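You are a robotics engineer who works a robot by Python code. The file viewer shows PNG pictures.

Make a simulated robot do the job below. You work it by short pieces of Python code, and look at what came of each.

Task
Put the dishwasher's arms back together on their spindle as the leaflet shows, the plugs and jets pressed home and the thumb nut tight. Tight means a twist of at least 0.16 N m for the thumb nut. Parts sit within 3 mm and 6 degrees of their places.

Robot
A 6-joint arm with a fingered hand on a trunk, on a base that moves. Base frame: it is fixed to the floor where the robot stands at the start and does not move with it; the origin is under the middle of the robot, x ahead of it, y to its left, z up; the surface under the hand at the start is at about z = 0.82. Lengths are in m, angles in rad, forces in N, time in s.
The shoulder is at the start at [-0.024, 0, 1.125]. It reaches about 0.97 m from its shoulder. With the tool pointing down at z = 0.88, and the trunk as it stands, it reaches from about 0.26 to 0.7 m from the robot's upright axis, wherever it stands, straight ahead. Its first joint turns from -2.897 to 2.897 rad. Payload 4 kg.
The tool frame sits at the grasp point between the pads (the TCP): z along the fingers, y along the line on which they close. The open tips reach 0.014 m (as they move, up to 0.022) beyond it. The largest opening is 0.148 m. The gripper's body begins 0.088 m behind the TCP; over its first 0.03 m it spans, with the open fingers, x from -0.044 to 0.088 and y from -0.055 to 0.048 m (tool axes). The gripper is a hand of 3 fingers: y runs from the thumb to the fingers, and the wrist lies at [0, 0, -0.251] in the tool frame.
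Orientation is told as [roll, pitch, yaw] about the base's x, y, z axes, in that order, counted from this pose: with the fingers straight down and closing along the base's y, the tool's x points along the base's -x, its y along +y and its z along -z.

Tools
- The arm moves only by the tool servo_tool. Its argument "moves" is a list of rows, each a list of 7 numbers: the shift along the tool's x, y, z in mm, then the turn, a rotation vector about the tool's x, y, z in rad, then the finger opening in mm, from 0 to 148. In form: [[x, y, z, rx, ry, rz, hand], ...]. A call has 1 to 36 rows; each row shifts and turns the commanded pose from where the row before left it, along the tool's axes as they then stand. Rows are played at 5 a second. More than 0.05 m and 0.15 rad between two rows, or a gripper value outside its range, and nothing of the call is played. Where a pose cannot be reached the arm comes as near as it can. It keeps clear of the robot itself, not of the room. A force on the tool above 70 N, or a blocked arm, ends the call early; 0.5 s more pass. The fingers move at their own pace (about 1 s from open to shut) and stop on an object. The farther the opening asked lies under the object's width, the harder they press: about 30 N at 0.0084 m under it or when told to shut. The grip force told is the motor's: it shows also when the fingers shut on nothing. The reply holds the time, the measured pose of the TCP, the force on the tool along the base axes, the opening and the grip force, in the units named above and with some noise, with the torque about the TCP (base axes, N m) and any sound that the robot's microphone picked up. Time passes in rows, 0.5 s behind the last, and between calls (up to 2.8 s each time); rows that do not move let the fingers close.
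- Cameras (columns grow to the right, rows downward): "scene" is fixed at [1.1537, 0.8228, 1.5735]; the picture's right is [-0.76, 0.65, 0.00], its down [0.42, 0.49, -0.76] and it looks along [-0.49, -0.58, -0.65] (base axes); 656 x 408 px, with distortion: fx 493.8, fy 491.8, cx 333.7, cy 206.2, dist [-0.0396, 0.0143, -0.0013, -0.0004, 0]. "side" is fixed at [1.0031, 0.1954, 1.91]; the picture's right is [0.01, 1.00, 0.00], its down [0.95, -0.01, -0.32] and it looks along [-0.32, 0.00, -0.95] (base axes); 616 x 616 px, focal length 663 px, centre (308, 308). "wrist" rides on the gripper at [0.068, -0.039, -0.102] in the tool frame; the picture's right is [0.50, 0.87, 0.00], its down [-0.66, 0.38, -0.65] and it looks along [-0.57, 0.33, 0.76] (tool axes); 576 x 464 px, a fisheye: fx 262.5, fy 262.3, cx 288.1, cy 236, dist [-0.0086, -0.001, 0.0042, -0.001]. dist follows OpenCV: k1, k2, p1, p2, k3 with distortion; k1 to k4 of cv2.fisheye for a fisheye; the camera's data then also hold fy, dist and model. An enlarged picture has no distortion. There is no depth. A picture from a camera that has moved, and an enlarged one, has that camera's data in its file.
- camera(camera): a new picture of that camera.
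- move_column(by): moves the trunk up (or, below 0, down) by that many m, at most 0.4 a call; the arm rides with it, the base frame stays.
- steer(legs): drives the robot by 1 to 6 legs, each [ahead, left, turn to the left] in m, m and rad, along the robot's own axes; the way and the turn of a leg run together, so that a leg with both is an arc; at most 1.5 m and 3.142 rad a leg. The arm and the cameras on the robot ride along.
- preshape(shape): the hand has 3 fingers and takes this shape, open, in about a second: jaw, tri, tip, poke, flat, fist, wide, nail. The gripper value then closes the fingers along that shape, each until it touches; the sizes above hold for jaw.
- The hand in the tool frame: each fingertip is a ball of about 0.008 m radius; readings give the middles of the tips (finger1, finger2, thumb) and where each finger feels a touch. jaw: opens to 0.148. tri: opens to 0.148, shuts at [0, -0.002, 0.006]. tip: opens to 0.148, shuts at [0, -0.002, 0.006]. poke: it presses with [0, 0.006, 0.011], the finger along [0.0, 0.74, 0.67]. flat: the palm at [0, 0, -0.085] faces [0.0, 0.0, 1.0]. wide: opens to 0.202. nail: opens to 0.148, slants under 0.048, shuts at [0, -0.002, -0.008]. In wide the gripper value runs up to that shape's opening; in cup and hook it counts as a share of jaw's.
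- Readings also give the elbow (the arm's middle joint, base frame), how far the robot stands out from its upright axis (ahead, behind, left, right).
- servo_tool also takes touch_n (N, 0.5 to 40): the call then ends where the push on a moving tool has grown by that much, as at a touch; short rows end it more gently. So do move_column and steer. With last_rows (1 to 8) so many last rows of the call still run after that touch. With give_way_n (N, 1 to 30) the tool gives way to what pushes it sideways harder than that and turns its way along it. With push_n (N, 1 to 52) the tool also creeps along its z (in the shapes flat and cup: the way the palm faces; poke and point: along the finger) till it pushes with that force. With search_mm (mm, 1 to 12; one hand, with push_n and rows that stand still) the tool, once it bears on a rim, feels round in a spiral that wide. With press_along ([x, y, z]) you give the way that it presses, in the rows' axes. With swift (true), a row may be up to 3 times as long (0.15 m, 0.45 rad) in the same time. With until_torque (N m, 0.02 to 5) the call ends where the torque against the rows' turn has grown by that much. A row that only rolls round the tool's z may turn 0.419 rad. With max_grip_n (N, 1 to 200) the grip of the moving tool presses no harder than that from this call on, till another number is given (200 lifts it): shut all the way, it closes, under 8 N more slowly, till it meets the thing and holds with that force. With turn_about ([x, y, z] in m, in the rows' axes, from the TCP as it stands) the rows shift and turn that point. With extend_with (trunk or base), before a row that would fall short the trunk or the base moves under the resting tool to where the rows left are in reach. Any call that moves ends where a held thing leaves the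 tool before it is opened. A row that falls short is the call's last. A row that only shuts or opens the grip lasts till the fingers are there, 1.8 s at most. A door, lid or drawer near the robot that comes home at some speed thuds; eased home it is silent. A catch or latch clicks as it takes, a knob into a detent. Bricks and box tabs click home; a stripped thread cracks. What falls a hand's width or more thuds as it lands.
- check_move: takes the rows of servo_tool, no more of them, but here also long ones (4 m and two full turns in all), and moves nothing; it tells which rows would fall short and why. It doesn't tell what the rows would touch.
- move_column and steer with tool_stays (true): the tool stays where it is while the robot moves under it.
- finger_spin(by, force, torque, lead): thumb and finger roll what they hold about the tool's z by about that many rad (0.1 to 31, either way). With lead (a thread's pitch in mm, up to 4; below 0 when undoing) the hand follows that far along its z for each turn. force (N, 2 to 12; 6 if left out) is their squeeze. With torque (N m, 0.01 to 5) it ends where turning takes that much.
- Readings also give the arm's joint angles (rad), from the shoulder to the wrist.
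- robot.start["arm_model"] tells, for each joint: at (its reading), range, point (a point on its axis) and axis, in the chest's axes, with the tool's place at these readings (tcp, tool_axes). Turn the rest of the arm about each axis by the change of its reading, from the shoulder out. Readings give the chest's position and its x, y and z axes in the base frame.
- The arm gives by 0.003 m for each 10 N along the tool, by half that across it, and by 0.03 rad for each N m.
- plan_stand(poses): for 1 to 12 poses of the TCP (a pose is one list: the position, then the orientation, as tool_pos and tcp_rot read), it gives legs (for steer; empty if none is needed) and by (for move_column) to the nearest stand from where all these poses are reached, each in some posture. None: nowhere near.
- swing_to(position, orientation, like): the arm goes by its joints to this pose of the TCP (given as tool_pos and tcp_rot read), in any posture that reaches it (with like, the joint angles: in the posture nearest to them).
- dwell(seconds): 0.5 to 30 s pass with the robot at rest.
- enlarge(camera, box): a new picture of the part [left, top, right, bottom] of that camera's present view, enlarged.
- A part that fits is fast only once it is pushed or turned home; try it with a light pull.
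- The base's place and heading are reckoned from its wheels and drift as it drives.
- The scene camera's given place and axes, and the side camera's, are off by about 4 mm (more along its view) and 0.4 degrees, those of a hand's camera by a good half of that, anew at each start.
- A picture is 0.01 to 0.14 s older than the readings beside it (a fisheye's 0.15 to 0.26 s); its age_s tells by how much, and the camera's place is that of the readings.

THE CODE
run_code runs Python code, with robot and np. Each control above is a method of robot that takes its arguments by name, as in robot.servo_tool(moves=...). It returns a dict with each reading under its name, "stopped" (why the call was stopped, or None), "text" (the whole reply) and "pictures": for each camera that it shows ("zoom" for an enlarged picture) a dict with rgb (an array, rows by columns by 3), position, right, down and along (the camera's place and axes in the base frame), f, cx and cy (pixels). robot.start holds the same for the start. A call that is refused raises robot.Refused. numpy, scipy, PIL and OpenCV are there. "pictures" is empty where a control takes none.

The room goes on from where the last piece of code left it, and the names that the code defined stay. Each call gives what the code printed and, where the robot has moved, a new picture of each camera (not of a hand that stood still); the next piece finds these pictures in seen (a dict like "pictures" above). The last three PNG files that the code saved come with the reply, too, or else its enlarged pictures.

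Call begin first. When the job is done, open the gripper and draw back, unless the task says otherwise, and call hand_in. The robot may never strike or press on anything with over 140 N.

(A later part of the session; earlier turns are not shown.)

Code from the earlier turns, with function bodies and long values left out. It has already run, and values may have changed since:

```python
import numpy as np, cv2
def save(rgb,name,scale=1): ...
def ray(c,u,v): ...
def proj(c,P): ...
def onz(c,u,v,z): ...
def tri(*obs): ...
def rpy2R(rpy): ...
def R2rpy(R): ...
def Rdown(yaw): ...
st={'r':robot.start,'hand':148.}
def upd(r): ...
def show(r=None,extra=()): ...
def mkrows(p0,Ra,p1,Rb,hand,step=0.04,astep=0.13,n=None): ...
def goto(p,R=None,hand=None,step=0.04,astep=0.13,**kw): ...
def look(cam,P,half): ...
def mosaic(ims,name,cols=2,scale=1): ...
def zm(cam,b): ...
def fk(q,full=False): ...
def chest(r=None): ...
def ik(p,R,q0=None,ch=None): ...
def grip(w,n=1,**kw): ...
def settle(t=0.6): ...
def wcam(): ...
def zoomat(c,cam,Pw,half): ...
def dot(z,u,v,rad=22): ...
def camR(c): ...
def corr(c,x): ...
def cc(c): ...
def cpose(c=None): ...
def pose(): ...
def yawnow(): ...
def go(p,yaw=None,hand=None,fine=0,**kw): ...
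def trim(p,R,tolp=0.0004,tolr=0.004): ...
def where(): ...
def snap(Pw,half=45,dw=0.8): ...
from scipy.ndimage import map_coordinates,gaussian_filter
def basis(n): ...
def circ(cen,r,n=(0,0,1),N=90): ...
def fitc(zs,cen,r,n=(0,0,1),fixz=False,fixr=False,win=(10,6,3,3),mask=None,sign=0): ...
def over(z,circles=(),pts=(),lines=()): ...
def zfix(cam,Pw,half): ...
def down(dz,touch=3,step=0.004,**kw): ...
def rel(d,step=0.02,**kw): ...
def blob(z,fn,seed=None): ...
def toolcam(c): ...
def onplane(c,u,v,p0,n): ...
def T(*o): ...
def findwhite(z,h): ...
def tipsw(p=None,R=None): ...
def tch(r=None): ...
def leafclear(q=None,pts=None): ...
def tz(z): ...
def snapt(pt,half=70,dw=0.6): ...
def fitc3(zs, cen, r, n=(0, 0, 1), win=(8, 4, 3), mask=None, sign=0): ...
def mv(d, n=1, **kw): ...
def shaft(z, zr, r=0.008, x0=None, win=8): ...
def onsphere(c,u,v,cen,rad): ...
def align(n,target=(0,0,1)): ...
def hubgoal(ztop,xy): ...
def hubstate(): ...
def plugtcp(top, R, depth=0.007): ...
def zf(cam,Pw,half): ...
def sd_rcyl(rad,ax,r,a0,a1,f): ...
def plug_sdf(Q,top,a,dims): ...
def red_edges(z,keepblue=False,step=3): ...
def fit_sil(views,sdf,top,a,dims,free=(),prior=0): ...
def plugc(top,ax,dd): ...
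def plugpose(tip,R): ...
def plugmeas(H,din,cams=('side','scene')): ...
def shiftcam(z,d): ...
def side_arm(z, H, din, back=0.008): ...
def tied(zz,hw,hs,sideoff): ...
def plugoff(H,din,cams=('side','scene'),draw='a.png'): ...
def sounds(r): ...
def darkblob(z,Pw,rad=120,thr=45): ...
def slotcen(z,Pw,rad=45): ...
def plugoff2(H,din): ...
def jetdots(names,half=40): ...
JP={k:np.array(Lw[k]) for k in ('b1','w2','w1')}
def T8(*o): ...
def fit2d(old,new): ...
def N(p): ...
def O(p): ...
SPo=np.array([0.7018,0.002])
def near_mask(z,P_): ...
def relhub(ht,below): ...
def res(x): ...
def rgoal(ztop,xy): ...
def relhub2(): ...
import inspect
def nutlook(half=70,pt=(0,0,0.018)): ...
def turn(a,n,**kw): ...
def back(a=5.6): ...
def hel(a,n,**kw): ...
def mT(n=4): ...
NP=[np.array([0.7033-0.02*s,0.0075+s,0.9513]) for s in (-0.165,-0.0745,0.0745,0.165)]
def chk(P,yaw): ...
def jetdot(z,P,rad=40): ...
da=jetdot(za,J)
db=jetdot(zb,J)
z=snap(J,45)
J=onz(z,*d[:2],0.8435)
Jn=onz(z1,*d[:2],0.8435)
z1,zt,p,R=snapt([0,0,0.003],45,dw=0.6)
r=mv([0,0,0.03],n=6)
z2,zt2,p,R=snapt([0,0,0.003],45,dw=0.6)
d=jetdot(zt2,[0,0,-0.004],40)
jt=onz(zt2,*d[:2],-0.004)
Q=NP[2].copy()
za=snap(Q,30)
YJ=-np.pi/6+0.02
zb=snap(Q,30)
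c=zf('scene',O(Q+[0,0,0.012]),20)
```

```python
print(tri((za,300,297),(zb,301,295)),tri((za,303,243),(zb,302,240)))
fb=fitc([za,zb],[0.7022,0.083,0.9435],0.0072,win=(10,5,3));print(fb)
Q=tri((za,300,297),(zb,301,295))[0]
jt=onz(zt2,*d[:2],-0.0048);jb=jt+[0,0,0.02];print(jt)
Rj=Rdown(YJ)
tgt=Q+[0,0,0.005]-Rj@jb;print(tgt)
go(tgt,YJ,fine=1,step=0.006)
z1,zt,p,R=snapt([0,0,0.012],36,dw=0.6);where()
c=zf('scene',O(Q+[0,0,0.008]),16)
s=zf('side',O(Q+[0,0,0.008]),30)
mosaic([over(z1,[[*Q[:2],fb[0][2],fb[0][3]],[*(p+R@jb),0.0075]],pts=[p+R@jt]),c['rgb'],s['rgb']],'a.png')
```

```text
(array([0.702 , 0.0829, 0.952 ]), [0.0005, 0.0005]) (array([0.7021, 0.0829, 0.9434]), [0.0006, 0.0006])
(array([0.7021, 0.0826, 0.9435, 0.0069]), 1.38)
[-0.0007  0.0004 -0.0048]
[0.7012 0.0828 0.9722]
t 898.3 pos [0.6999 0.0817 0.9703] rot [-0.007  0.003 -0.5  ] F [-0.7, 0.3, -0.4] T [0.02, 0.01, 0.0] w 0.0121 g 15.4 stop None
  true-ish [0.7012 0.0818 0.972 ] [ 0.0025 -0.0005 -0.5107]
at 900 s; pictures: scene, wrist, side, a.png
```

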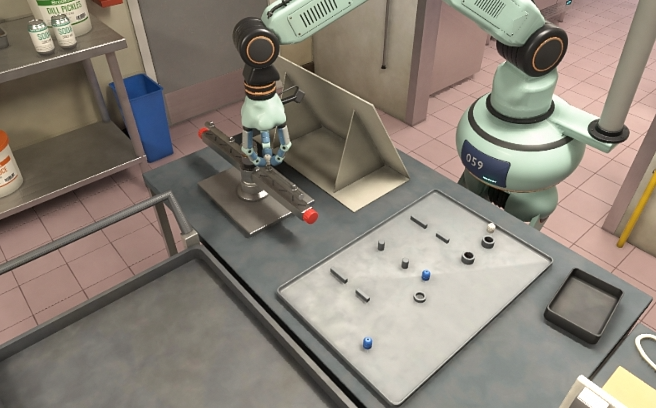

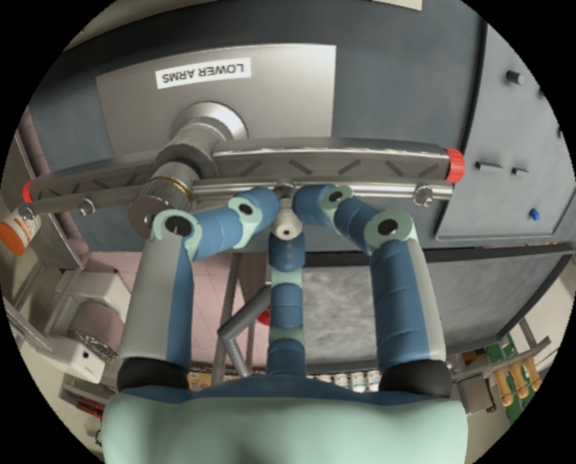

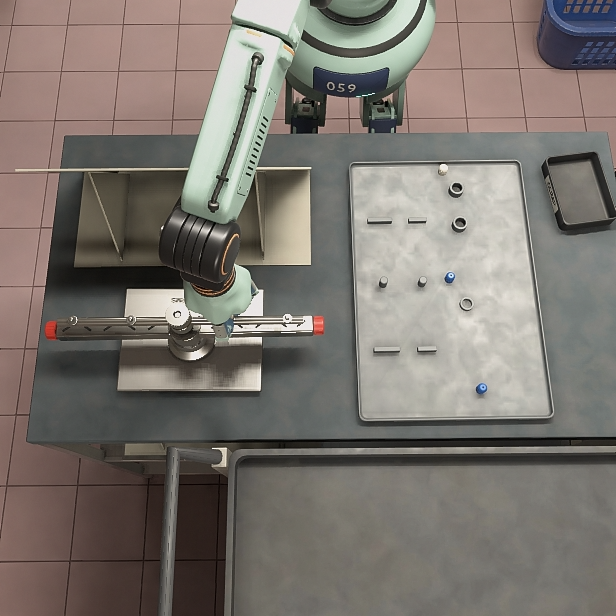

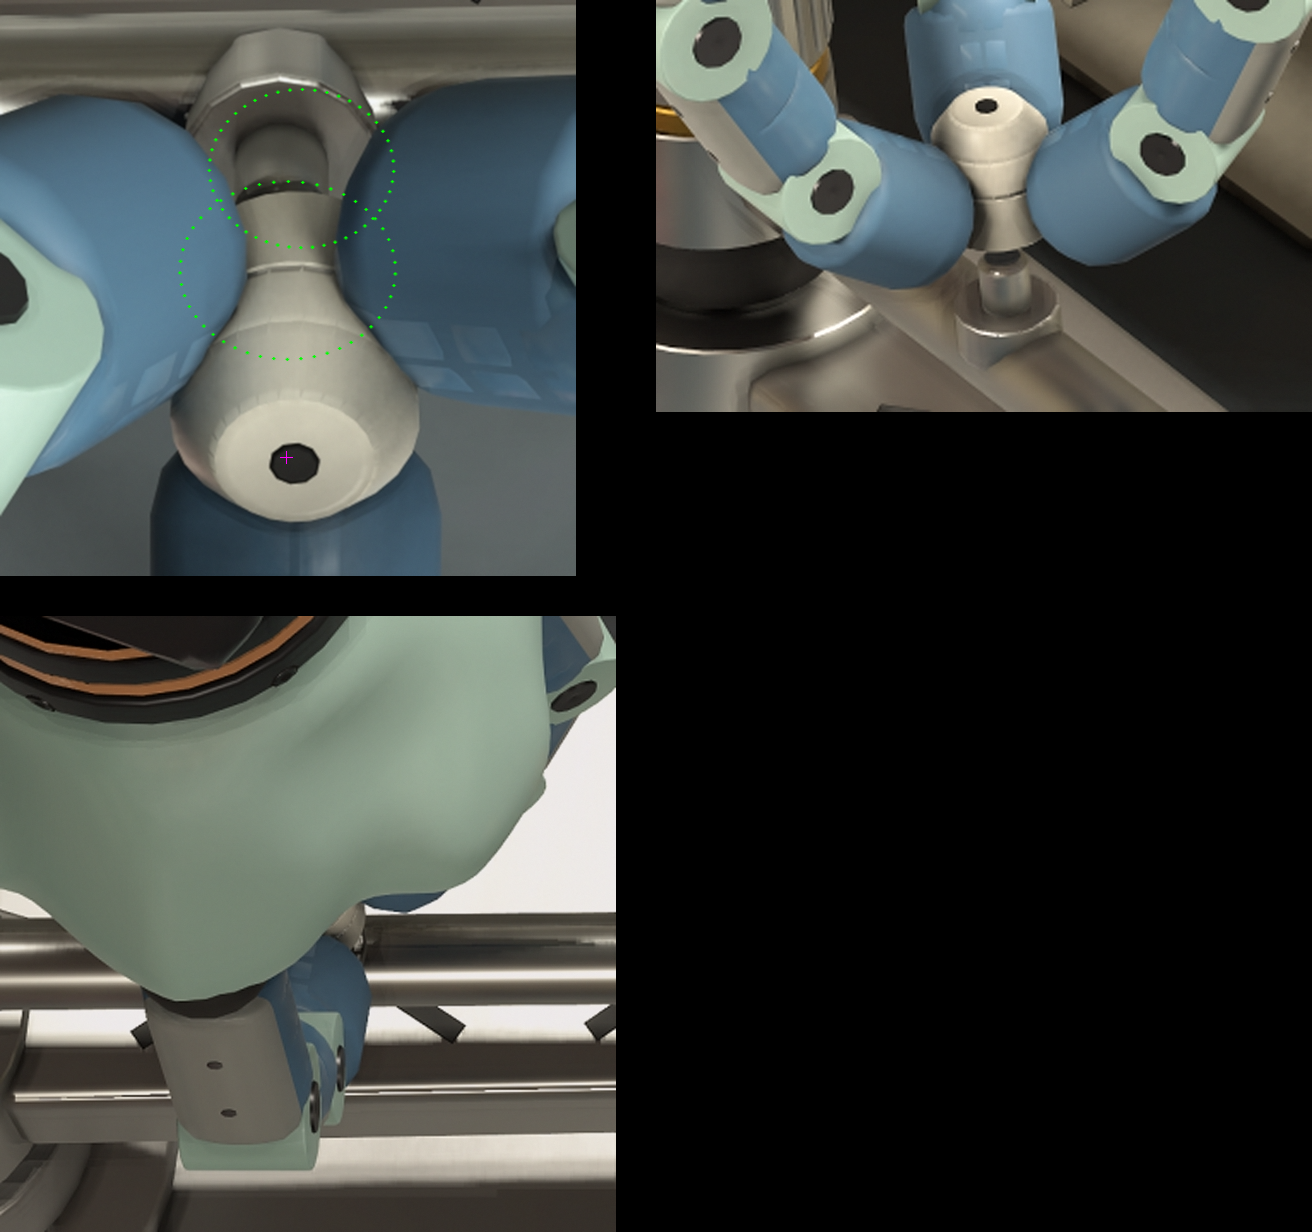

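```python
def jlook(Q):
    z1,zt,p,R=snapt([0,0,0.012],36,dw=0.6)
    print('p',np.round(p,4),'jet bottom',np.round(p+R@jb,4),'F',st['r']['mean force'],'w',st['r']['width'])
    c=zf('scene',O(Q+[0,0,0.006]),16)
    return [z1['rgb'],c['rgb']]
mv([-0.0008,-0.0007,0])
a=jlook(Q)
r=mv([0,0,-0.012],n=12,touch_n=3);print(sounds(r))
b=jlook(Q)
mosaic(a+b,'a.png')
```

```text
t 900.4 pos [0.7003 0.0813 0.9727] rot [ 0.005  0.    -0.509] F [-1.2, 0.4, 1.5] T [0.0, 0.05, 0.0] w 0.0121 g 15.3 stop None
p [0.7003 0.0825 0.9716] jet bottom [0.7011 0.0825 0.9564] F [0.21, 0.32, -0.22] w 0.0121
t 903.7 pos [0.7004 0.0834 0.9602] rot [ 0.004  0.001 -0.509] F [0.5, -0.7, 0.1] T [-0.01, -0.02, 0.01] w 0.0122 g 15.1 stop None
None
p [0.6998 0.0824 0.9602] jet bottom [0.7006 0.0825 0.945 ] F [-0.18, -0.4, -0.12] w 0.0123
at 904 s; pictures: scene, wrist, side, a.png
```

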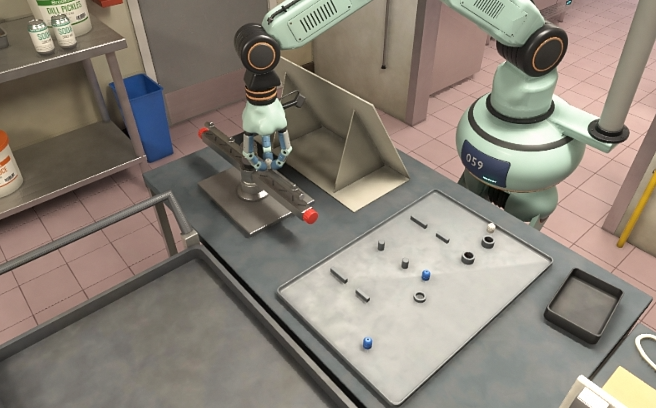

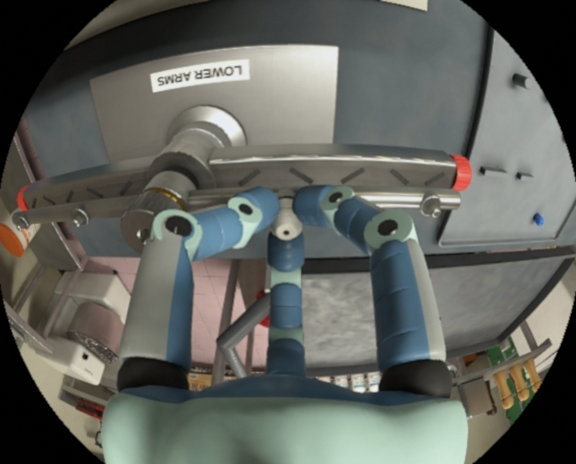

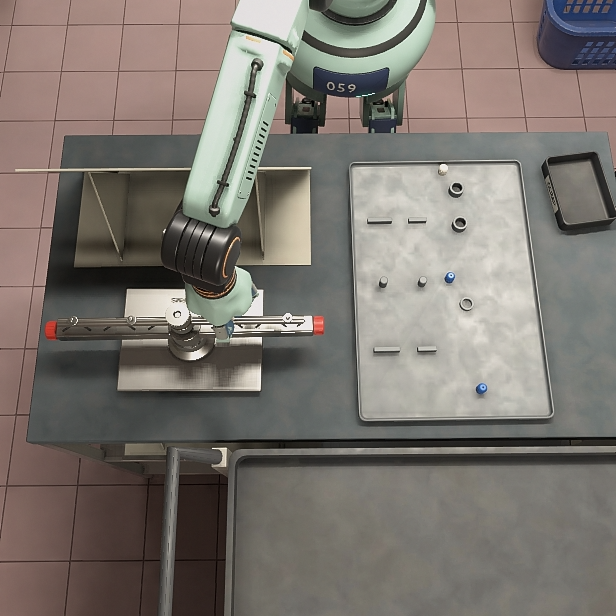

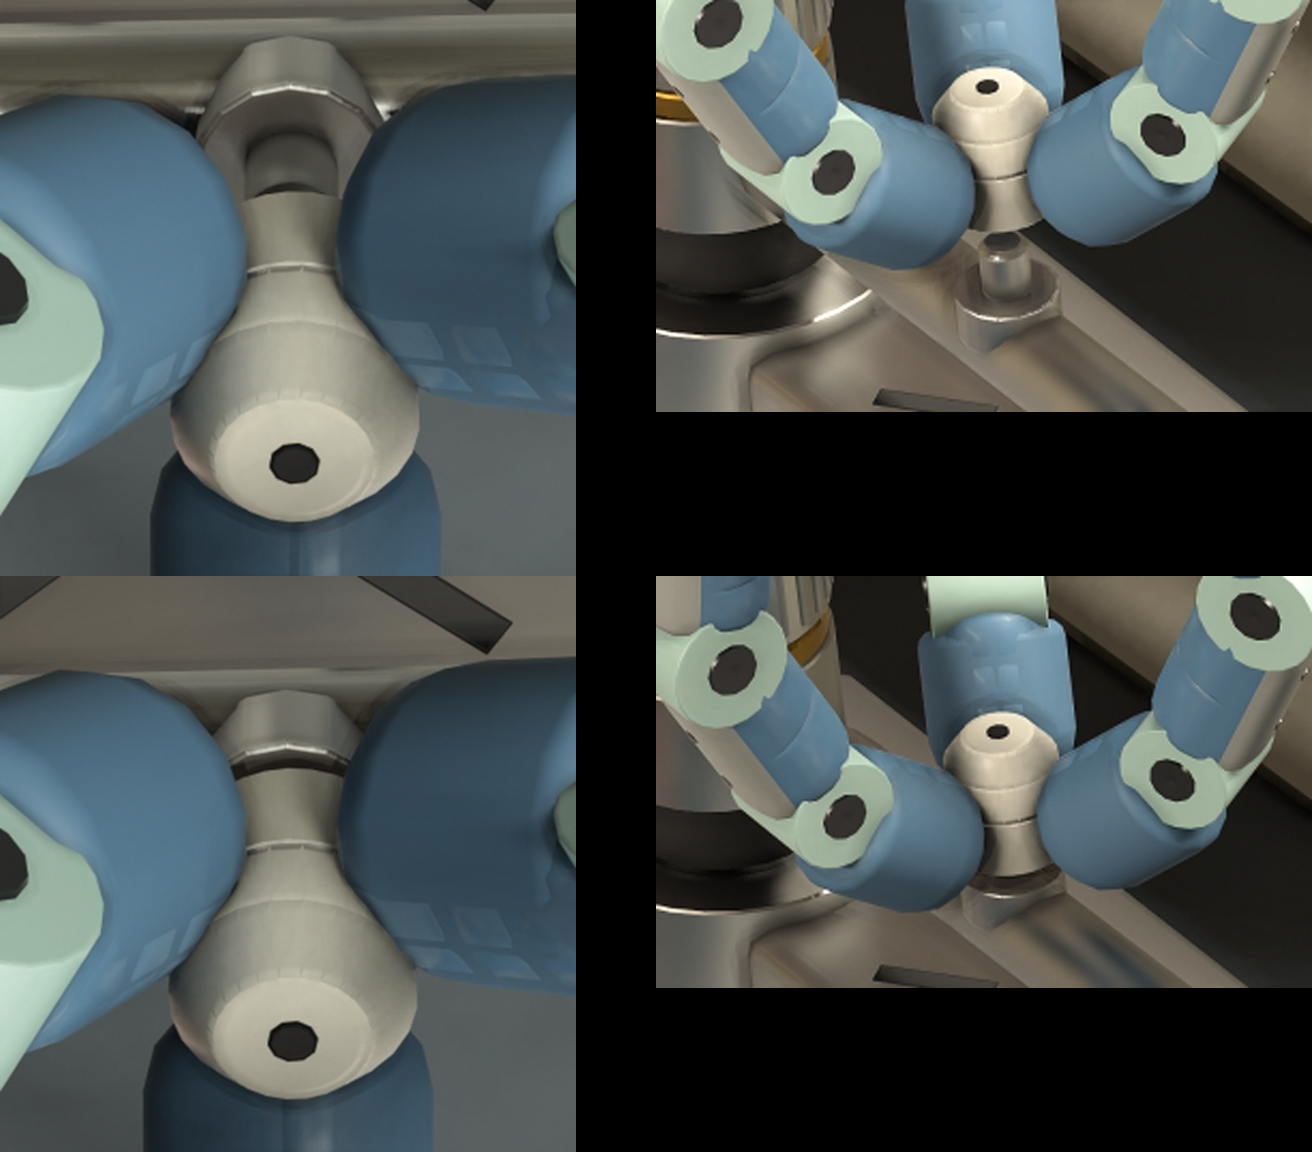

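```python
def press(fmax=22,step=0.0008,nmax=14):
    for k in range(nmax):
        p,R=pose();row=[*map(float,R.T@np.array([0,0,-step*1000])),0,0,0,float(st['hand'])]
        r=upd(robot.servo_tool(moves=[row]));s=sounds(r)
        r2=settle(0.5);p,R=pose()
        print(k,np.round(p,4),r['wrist_force'],r2['mean force'],s,sounds(r2),r2['width'],r['stopped'])
        if r2['mean force'][2]>fmax or r['stopped']: break
press(16)
b=jlook(Q)
mosaic(b,'a.png')
```

```text
0 [0.7016 0.0829 0.9597] [0.8, 0.3, -0.4] [0.13, -0.03, -0.3] None None 0.0124 None
1 [0.7003 0.0829 0.9578] [0.8, -0.5, 0.1] [0.09, -0.32, 0.0] None None 0.0124 None
2 [0.7003 0.0829 0.9578] [-1.0, 0.2, 0.2] [-0.04, 0.07, 0.17] None None 0.0124 None
3 [0.6992 0.0822 0.9585] [0.1, 0.1, 0.0] [0.15, -0.18, -0.05] None None 0.0124 None
4 [0.7008 0.0818 0.9571] [-0.4, -0.1, 0.8] [0.44, -0.48, 0.8] None None 0.0123 None
5 [0.7008 0.0818 0.9571] [-0.9, -1.2, 0.5] [0.01, -0.12, 0.64] None None 0.0123 None
6 [0.7009 0.0822 0.9561] [0.3, 0.1, 1.1] [0.15, -0.08, 0.7] None None 0.0123 None
7 [0.7004 0.0838 0.9549] [0.2, 0.2, 0.4] [0.1, 0.38, 0.98] None None 0.0124 None
8 [0.7003 0.0838 0.9544] [0.0, -0.4, 1.2] [0.32, -0.01, 1.52] None None 0.0125 None
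   SOUND ['heard: snap']
9 [0.7013 0.0823 0.9538] [0.1, -0.4, 3.4] [0.36, -0.22, 3.4] None None 0.0129 None
10 [0.7012 0.0824 0.9533] [0.8, 0.2, 3.6] [0.66, -0.08, 4.1] None None 0.0129 None
11 [0.7012 0.0824 0.9533] [0.4, 0.4, 3.5] [0.19, 0.53, 4.0] None None 0.0129 None
12 [0.6998 0.0829 0.9519] [0.3, 0.1, 4.7] [0.22, 0.09, 4.4] None None 0.013 None
13 [0.7012 0.0832 0.9516] [-0.3, 0.9, 6.5] [0.04, 0.18, 6.24] None None 0.0131 None
p [0.7012 0.0832 0.9516] jet bottom [0.702  0.0833 0.9364] F [-0.03, -0.04, 6.06] w 0.0131
at 918 s; pictures: scene, wrist, side, a.png
```

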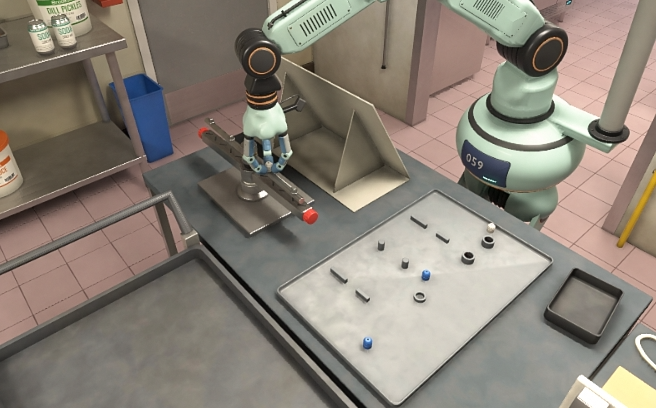

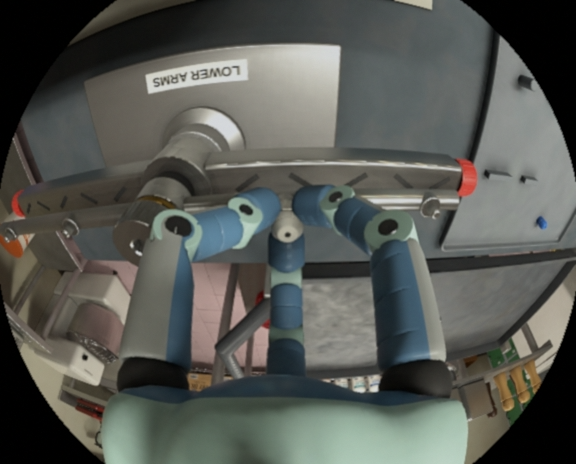

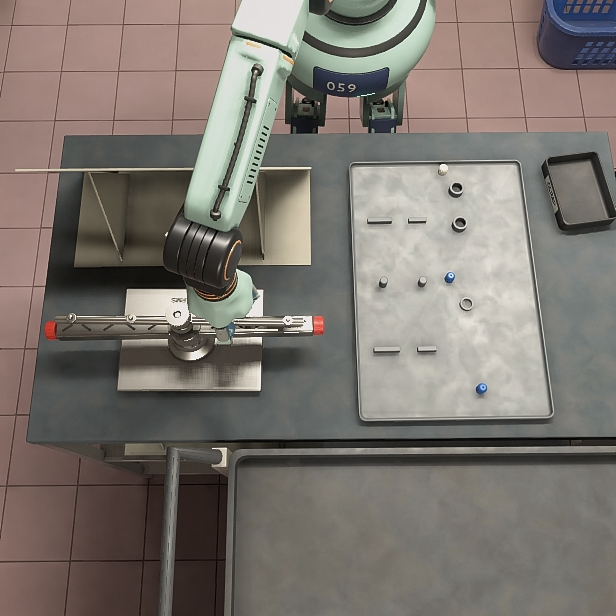

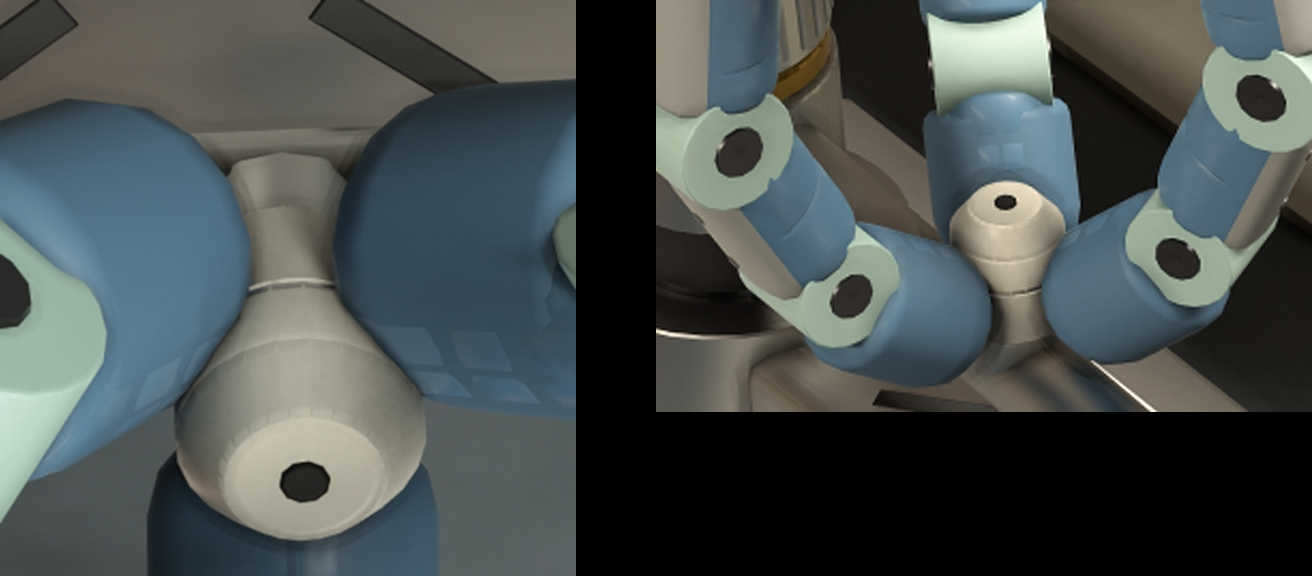

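```python
r=mv([0,0,0.008],n=8);r=settle(0.5);print(r['mean force']);where()
b=jlook(Q)
r=grip(20,2);r=grip(26,1)
r=mv([0,0,0.035],n=5)
z=snap(Q,30)
c=zf('scene',O(Q+[0,0,0.002]),16)
s=zf('side',[*SPo,0.92],150)
mosaic([b[1],z['rgb'],c['rgb'],s['rgb']],'a.png')
```

```text
t 920.5 pos [0.7011 0.0832 0.9565] rot [ 0.005  0.001 -0.509] F [0.4, -2.0, -1.4] T [0.03, 0.0, -0.01] w 0.0121 g 14.7 stop None
[0.41, -2.18, -1.18]
  true-ish [0.7005 0.0835 0.9567] [ 0.0037  0.0018 -0.5095]
p [0.7005 0.0834 0.9567] jet bottom [0.7014 0.0835 0.9415] F [0.44, -2.28, -1.61] w 0.0119
t 924.9 pos [0.7009 0.0834 0.9921] rot [ 0.004  0.    -0.509] F [0.4, 0.3, -0.5] T [-0.02, 0.02, -0.02] w 0.0248 g 0.0 stop None
at 926 s; pictures: scene, wrist, side, a.png
```

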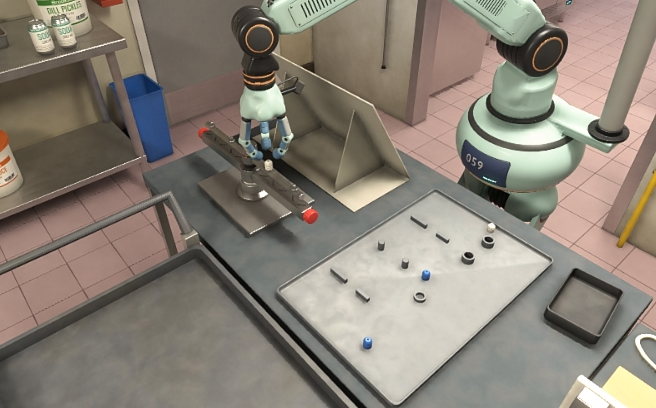

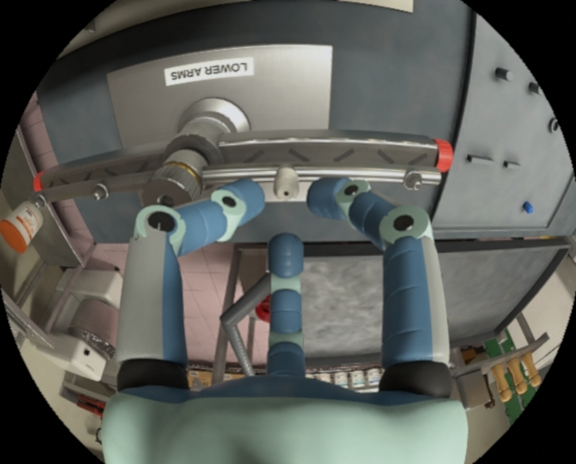

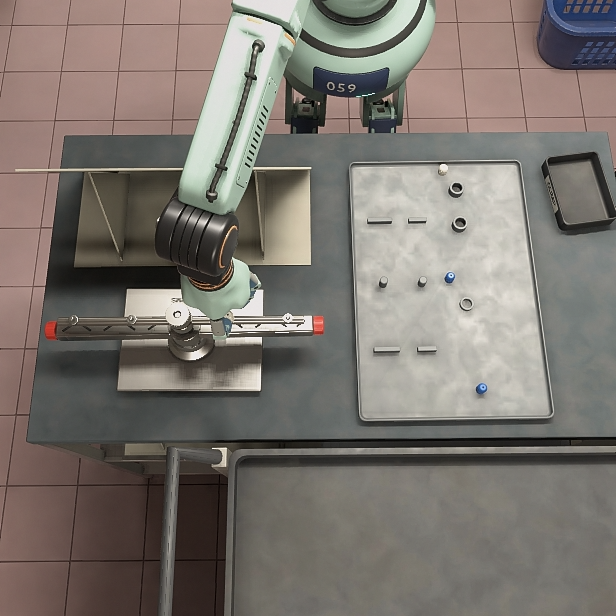

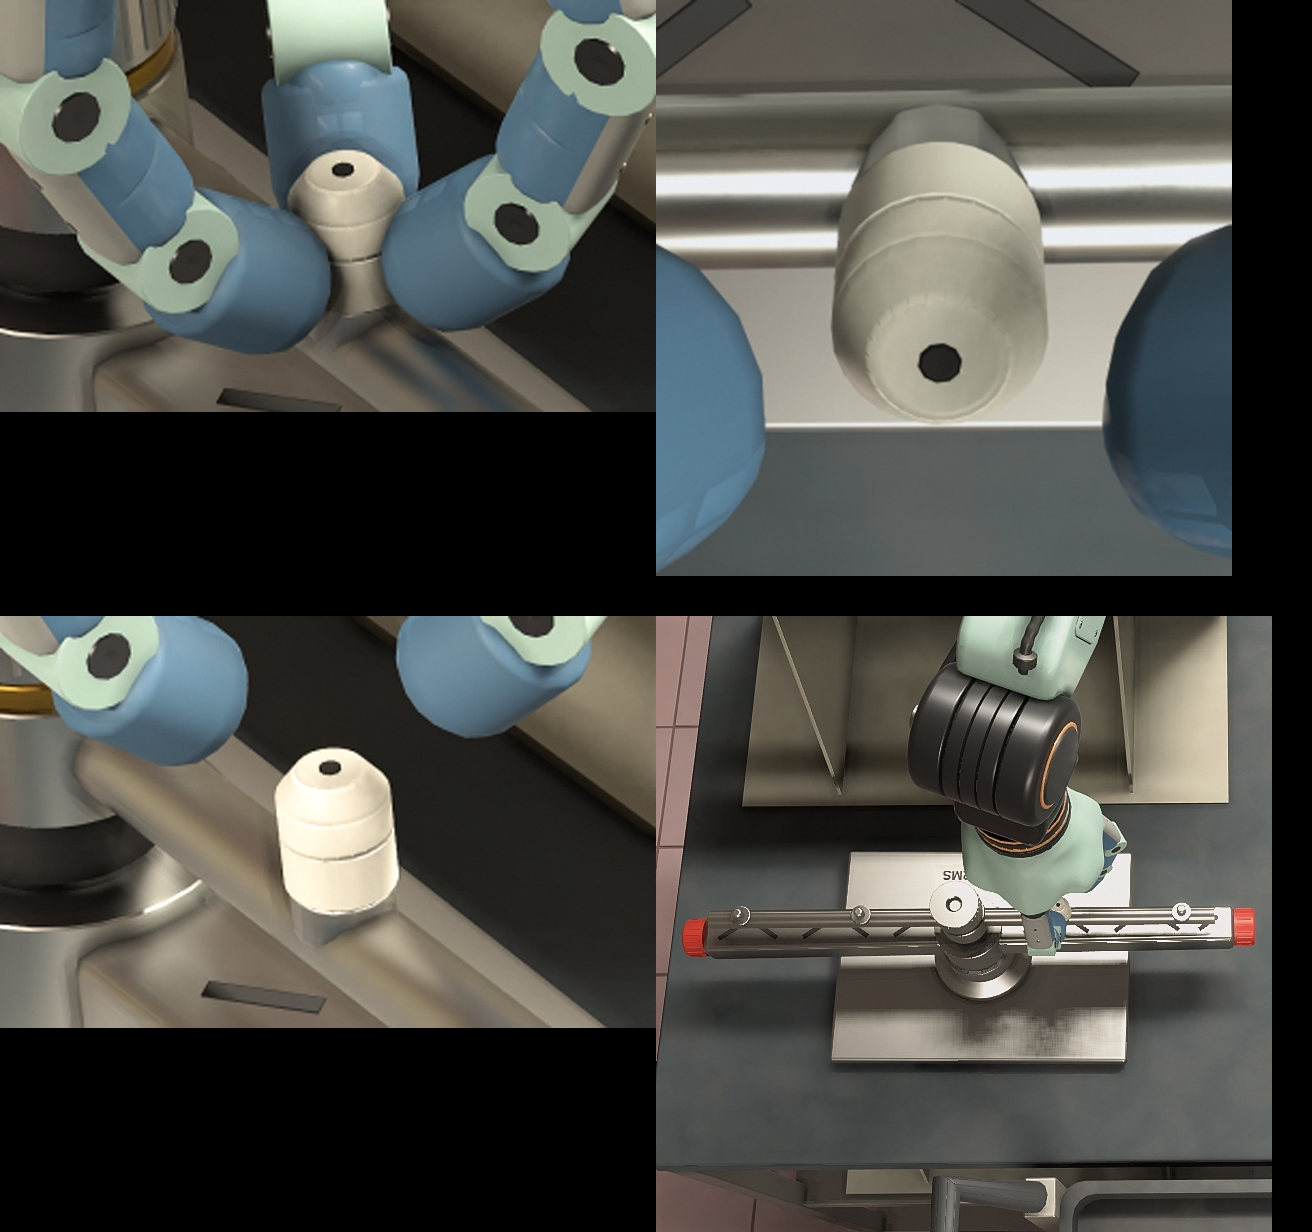

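```python
def approach(J,yaw,op=27,zt_=0.8435):
    go([J[0],J[1],0.885],yaw,hand=op,fine=1)
    z=snap(J,35);d=jetdot(z,J,40);J=onz(z,*d[:2],zt_);print('J',J,d)
    go([J[0],J[1],0.862],yaw,fine=1,step=0.01)
    z=snap(J,45);p,R=where();d=jetdot(z,J,30);J=onz(z,*d[:2],zt_);print('J',J,d)
    return J,z
def lower(J,dz=0.027,zt_=0.8435):
    p,R=pose()
    r=mv([(J[0]-p[0])*0.8,(J[1]-p[1])*0.8,0])
    r=mv([0,0,-dz],n=13,touch_n=2.5)
    z1,zt,p,R=snapt([0,0,0.0],45,dw=0.6);where();print(tch(),st['r']['mean force'])
    d=jetdot(z1,J,40);Jn=onz(z1,*d[:2],zt_);print('J',Jn,'off',Jn-p)
    return Jn,p,over(z1,pts=[Jn,[p[0],p[1],zt_]])
p,R=pose()
go([p[0],p[1],1.02],YJ)
J=N(JP['b2']);J[2]=0.8435
go([0.75,0.40,0.98],YJ)
J,z=approach(J,YJ)
Jn,p,im=lower(J)
mosaic([over(z,pts=[J]),im],'a.png')
```

```text
t 926.4 pos [0.6996 0.0843 1.0208] rot [ 0.003  0.    -0.5  ] F [0.2, 0.0, 0.0] T [-0.02, 0.0, -0.01] w 0.0248 g 0.0 stop None
t 928.5 pos [0.7501 0.3977 0.9774] rot [-0.006  0.001 -0.5  ] F [-0.2, -0.6, 0.5] T [-0.06, 0.02, 0.01] w 0.0248 g 0.0 stop None
t 930.1 pos [0.7788 0.4928 0.8876] rot [-0.002 -0.001 -0.499] F [0.2, 1.4, 0.2] T [-0.03, 0.01, 0.0] w 0.0265 g 0.1 stop None
J [0.7792 0.4926 0.8435] (np.float64(280.25215146299485), np.float64(280.2435456110155), np.int32(1162))
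t 933.2 pos [0.7785 0.4938 0.8608] rot [ 0.002  0.    -0.499] F [0.5, 0.1, 0.3] T [-0.03, 0.0, -0.03] w 0.0265 g 0.0 stop None
  true-ish [0.7795 0.4926 0.8615] [-0.0018  0.0012 -0.5   ]
J [0.7789 0.4926 0.8435] (np.float64(287.44470588235293), np.float64(291.88470588235293), np.int32(850))
t 935.6 pos [0.7788 0.4925 0.8623] rot [ 0.     0.    -0.499] F [-0.2, 0.2, 0.0] T [0.0, -0.02, -0.01] w 0.0265 g 0.1 stop None
t 938.8 pos [0.7777 0.4931 0.838 ] rot [ 0.     0.    -0.499] F [-0.7, 0.1, 0.5] T [-0.01, 0.0, 0.0] w 0.0269 g 0.0 stop stopped in row 13: the force on the tool changed by as much as was asked; the commanded pose now lies on the row's line, as far along as the tool got
  true-ish [0.7789 0.4933 0.8387] [-0.0009  0.0008 -0.4998]
None [-0.22, -0.36, 0.36]
J [0.7787 0.4925 0.8435] off [-0.0002 -0.0008  0.0048]
at 939 s; pictures: scene, wrist, side, a.png
```

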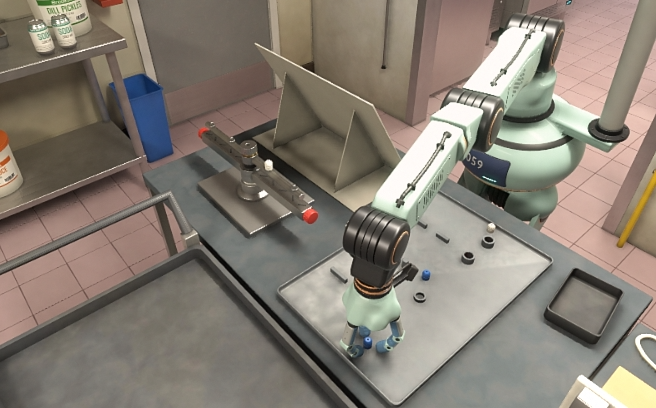

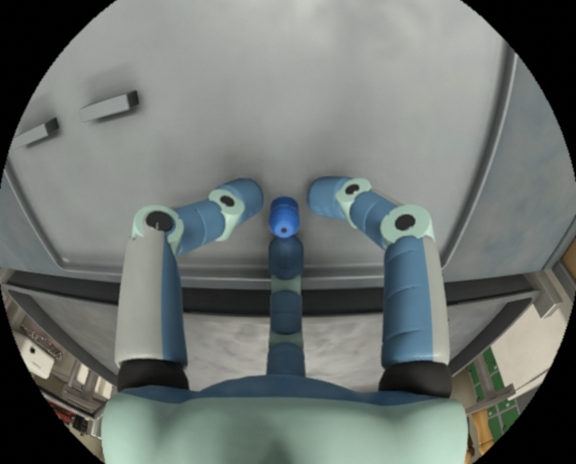

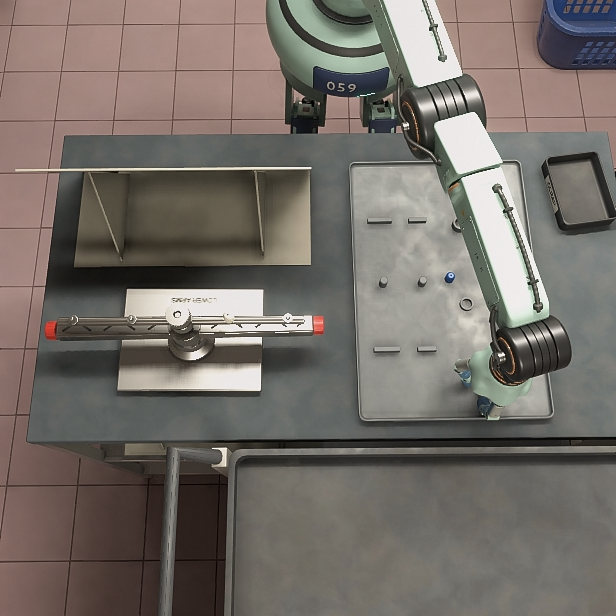

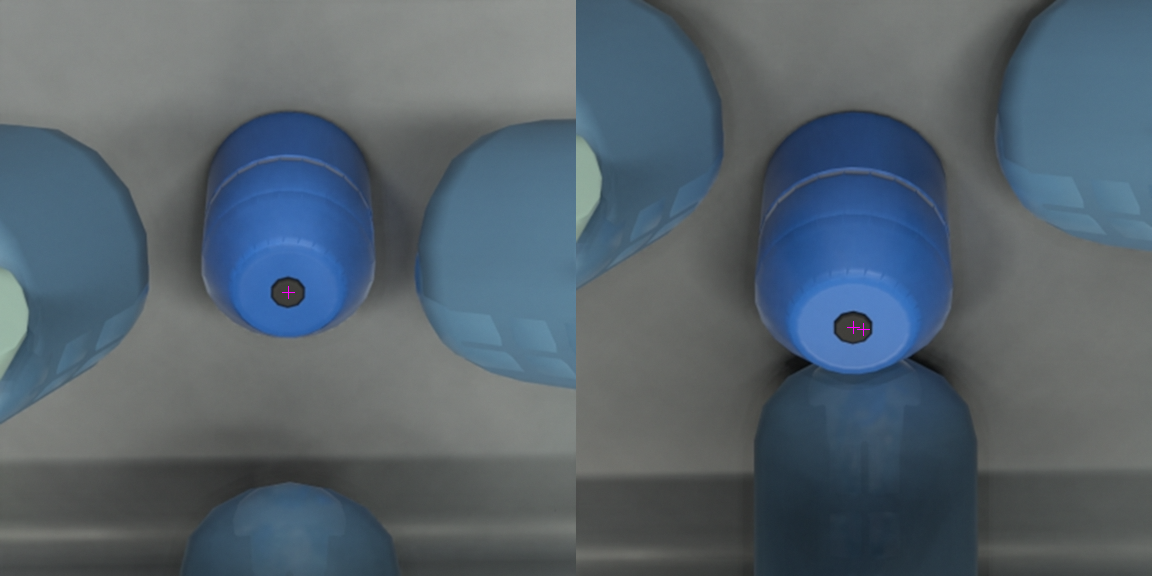

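```python
def take(Jn,p,up=0.0012,zt_=0.8435):
    global jt,jb
    mv([(Jn[0]-p[0])*0.8,(Jn[1]-p[1])*0.8,up])
    r=grip(0,6,max_grip_n=6)
    r=grip(0,3,max_grip_n=15);show(r,['touch','fingertips'])
    z1,zt,p,R=snapt([0,0,0.003],45,dw=0.6);h=zt_+0.0005-p[2]
    r=mv([0,0,0.03],n=6)
    z2,zt2,p,R=snapt([0,0,0.003],45,dw=0.6);print(tch(),st['r']['width'])
    d=jetdot(zt2,[0,0,-h],40);jt=onz(zt2,*d[:2],-h);jb=jt+[0,0,0.02];print('jt',jt,d)
    return z1['rgb'],z2['rgb']
a,b=take(Jn,p)
Q=np.array([0.6985,0.173,0.952])
go([0.76,0.45,0.99],YJ,step=0.03)
go([Q[0],Q[1],1.0],YJ,step=0.03)
go([Q[0],Q[1],0.992],YJ,fine=1)
zb=snap(Q,30);where()
c=zf('scene',O(Q+[0,0,0.012]),20)
mosaic([a,b,over(zb,[[*Q[:2],0.9435,0.007]],pts=[Q]),c['rgb']],'a.png')
```

```text
t 940.1 pos [0.7786 0.493  0.8401] rot [ 0.     0.    -0.499] F [0.6, -0.4, -0.9] T [0.02, 0.0, -0.01] w 0.0269 g 0.1 stop None
t 942.6 pos [0.7782 0.4931 0.8398] rot [ 0.     0.002 -0.499] F [-0.7, 0.0, 0.5] T [0.02, -0.04, -0.01] w 0.013 g 15.2 stop None
   touch [[0.007, 0.0038, 0.0052], [-0.007, 0.0041, 0.0041], [-0.0007, -0.0076, 0.0048]]
   fingertips [[0.0107, 0.0072, 0.0063], [-0.0113, 0.0064, 0.0044], [0.0004, -0.0131, 0.0052]]
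t 944.8 pos [0.778  0.4945 0.8717] rot [ 0.     0.    -0.499] F [0.4, -0.4, -1.2] T [0.02, -0.04, -0.03] w 0.0127 g 14.8 stop None
[[0.0067, 0.0032, 0.0044], [-0.007, 0.004, 0.0052], [0.0001, -0.008, 0.0054]] 0.0127
jt [-0.0009  0.0007 -0.0031] (np.float64(288.30882352941177), np.float64(348.70882352941175), np.int32(1020))
t 947.0 pos [0.7593 0.4498 0.9902] rot [ 0.001  0.    -0.509] F [-0.7, 0.5, -1.4] T [0.02, 0.01, -0.01] w 0.0127 g 15.2 stop None
t 949.6 pos [0.6988 0.1714 1.0008] rot [-0.003  0.001 -0.506] F [-0.2, -0.6, -0.4] T [0.0, 0.01, -0.03] w 0.0124 g 14.9 stop None
t 950.1 pos [0.6968 0.1735 0.9927] rot [-0.004  0.    -0.498] F [0.7, 0.8, 0.2] T [0.0, -0.02, -0.01] w 0.0124 g 15.1 stop None
  true-ish [0.6979 0.1722 0.9927] [-0.0034 -0.0003 -0.4976]
at 952 s; pictures: scene, wrist, side, a.png
```

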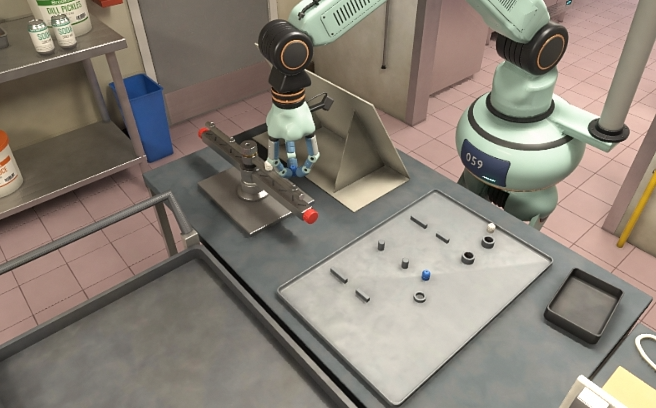

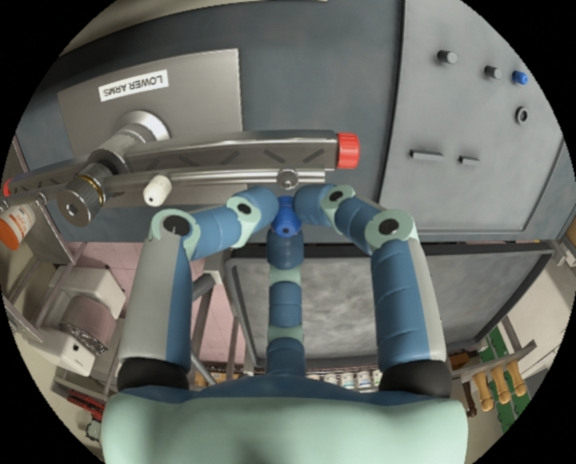

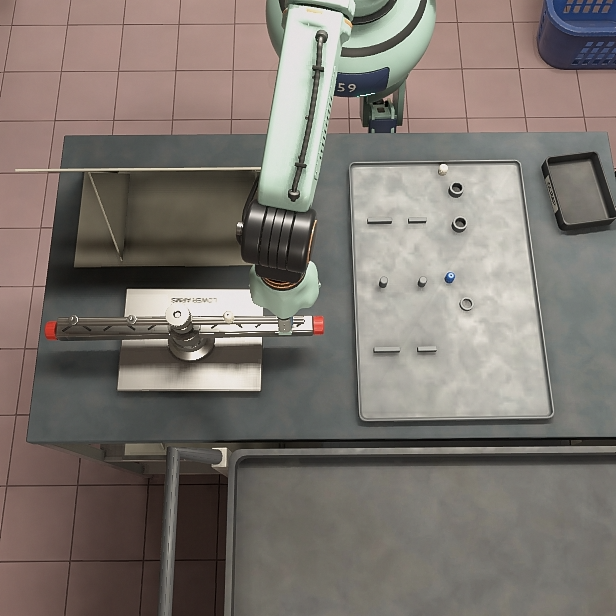

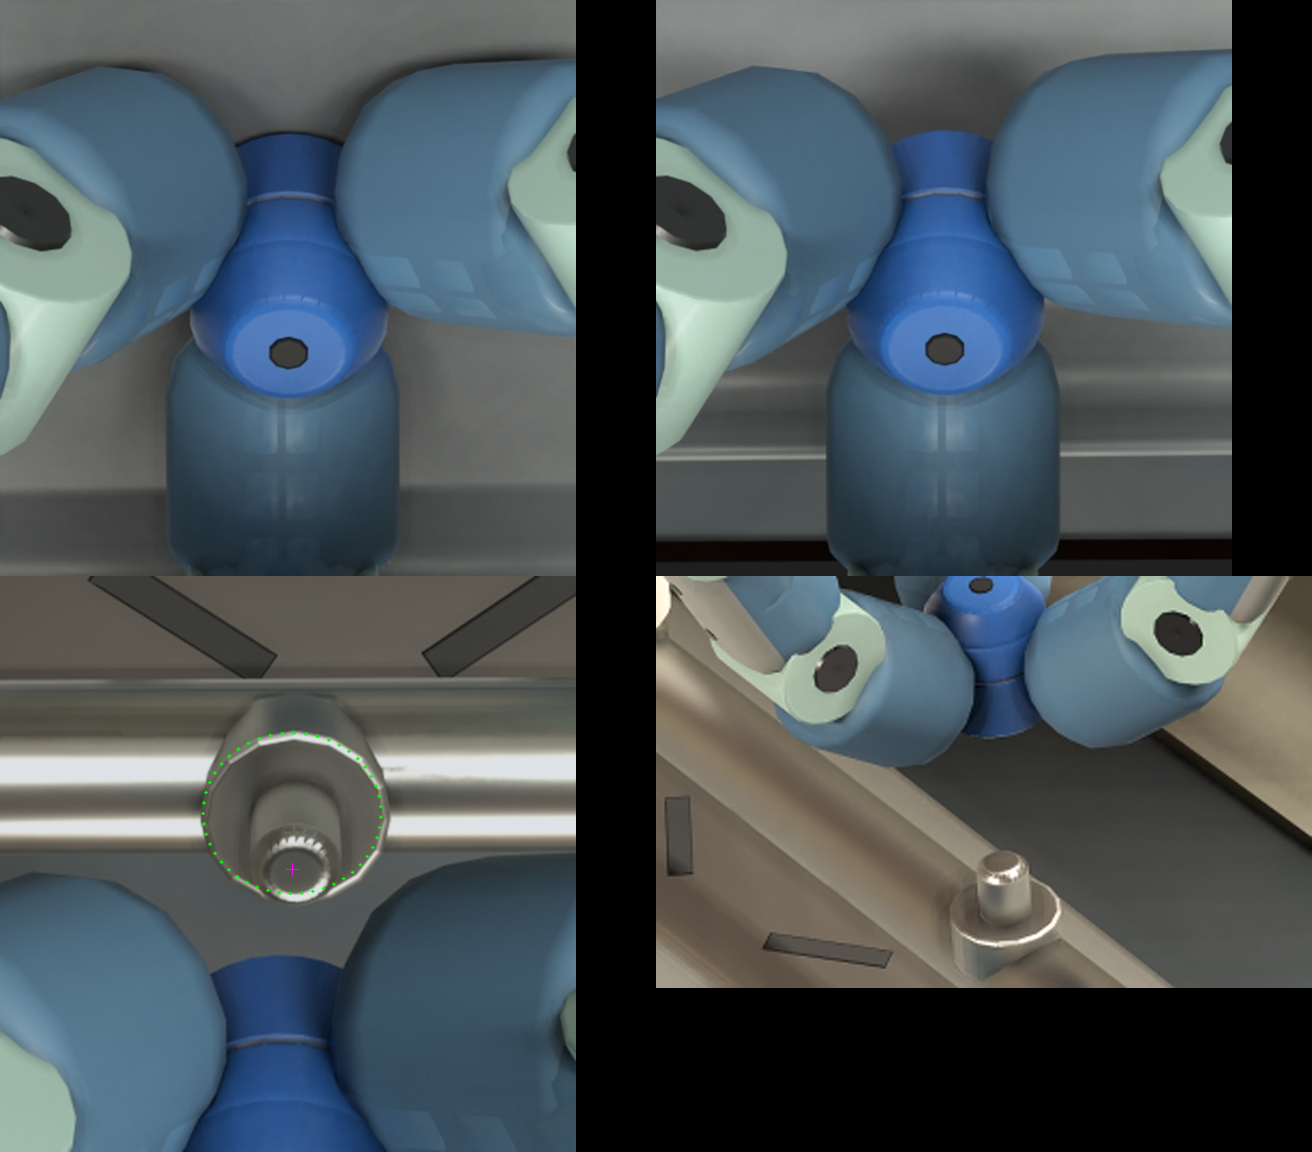

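```python
Q=onz(zb,295,296,0.952);print(Q)
jt=onz(zt2,288,349,-0.0039) if False else jt+np.array([0.0005,-0.0003,-0.0007]);jb=jt+[0,0,0.02]
tgt=Q+[0,0,0.005]-Rj@jb;print(tgt)
go(tgt,YJ,fine=1,step=0.006)
a=jlook(Q)
mosaic(a,'a.png')
```

```text
[0.6987 0.1733 0.952 ]
[0.6982 0.1731 0.9732]
t 953.4 pos [0.6969 0.1746 0.9712] rot [ 0.007 -0.002 -0.508] F [0.2, 0.9, 0.1] T [0.0, 0.04, -0.04] w 0.0127 g 14.8 stop None
p [0.6979 0.1733 0.9746] jet bottom [0.6985 0.1735 0.9584] F [-0.04, -0.34, -0.06] w 0.0127
at 955 s; pictures: scene, wrist, side, a.png
```

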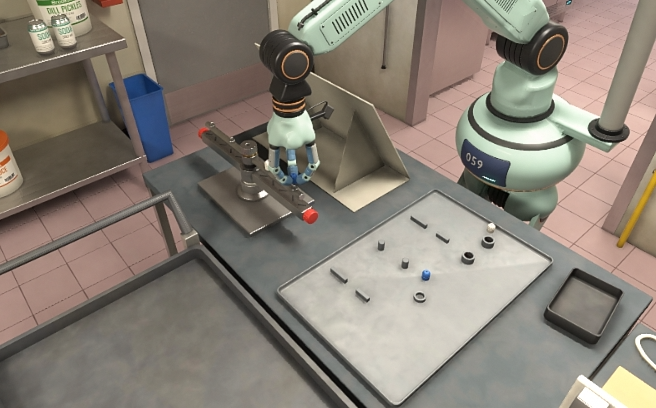

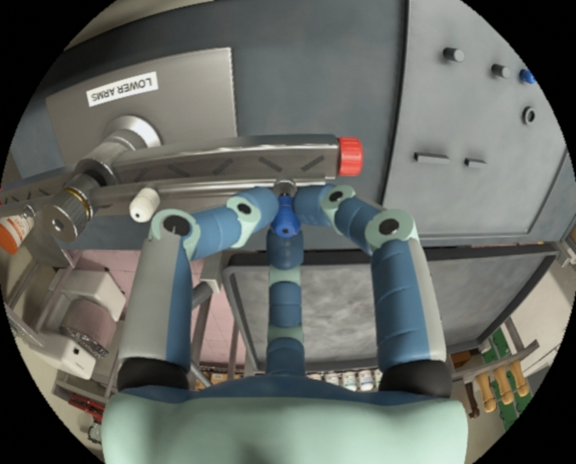

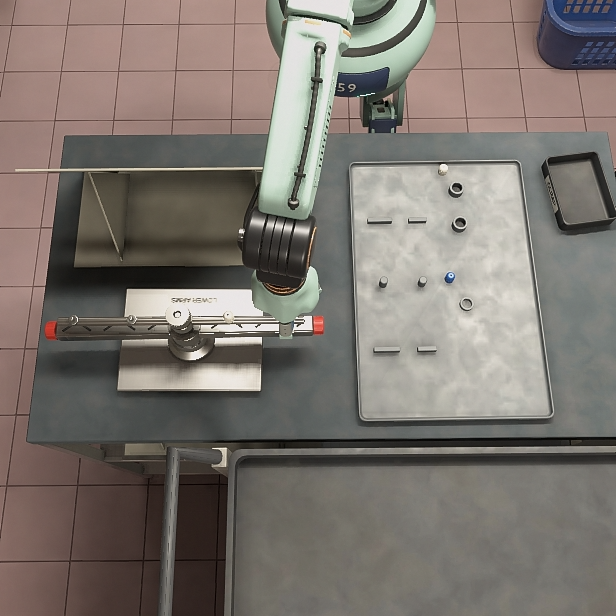

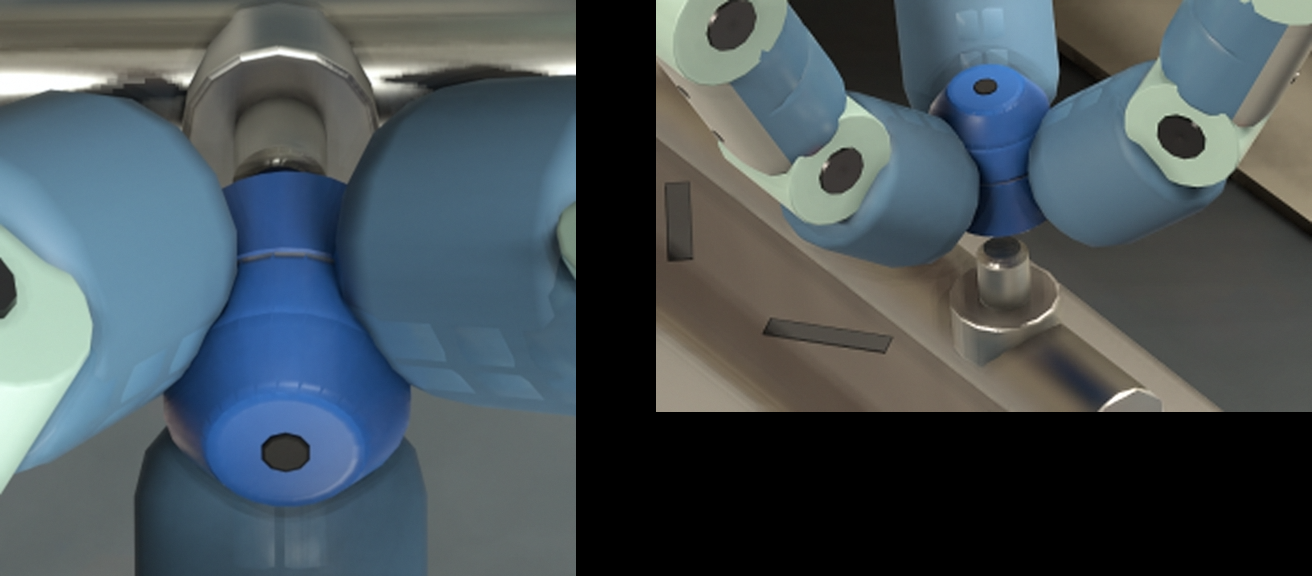

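```python
mv([0.0,-0.0004,0])
r=mv([0,0,-0.0135],n=13,touch_n=2.5);print(sounds(r))
b=jlook(Q)
mosaic(b,'a.png')
```

```text
t 955.9 pos [0.6986 0.1742 0.9744] rot [ 0.007 -0.002 -0.508] F [0.1, 0.4, 0.4] T [0.01, 0.01, -0.02] w 0.0127 g 14.8 stop None
t 959.0 pos [0.6979 0.1734 0.9615] rot [ 0.007 -0.002 -0.508] F [0.1, 0.0, 0.4] T [-0.03, 0.0, 0.0] w 0.0128 g 15.2 stop None
None
p [0.6993 0.1716 0.9609] jet bottom [0.6999 0.1718 0.9446] F [0.08, 0.26, 0.08] w 0.0128
at 960 s; pictures: scene, wrist, side, a.png
```

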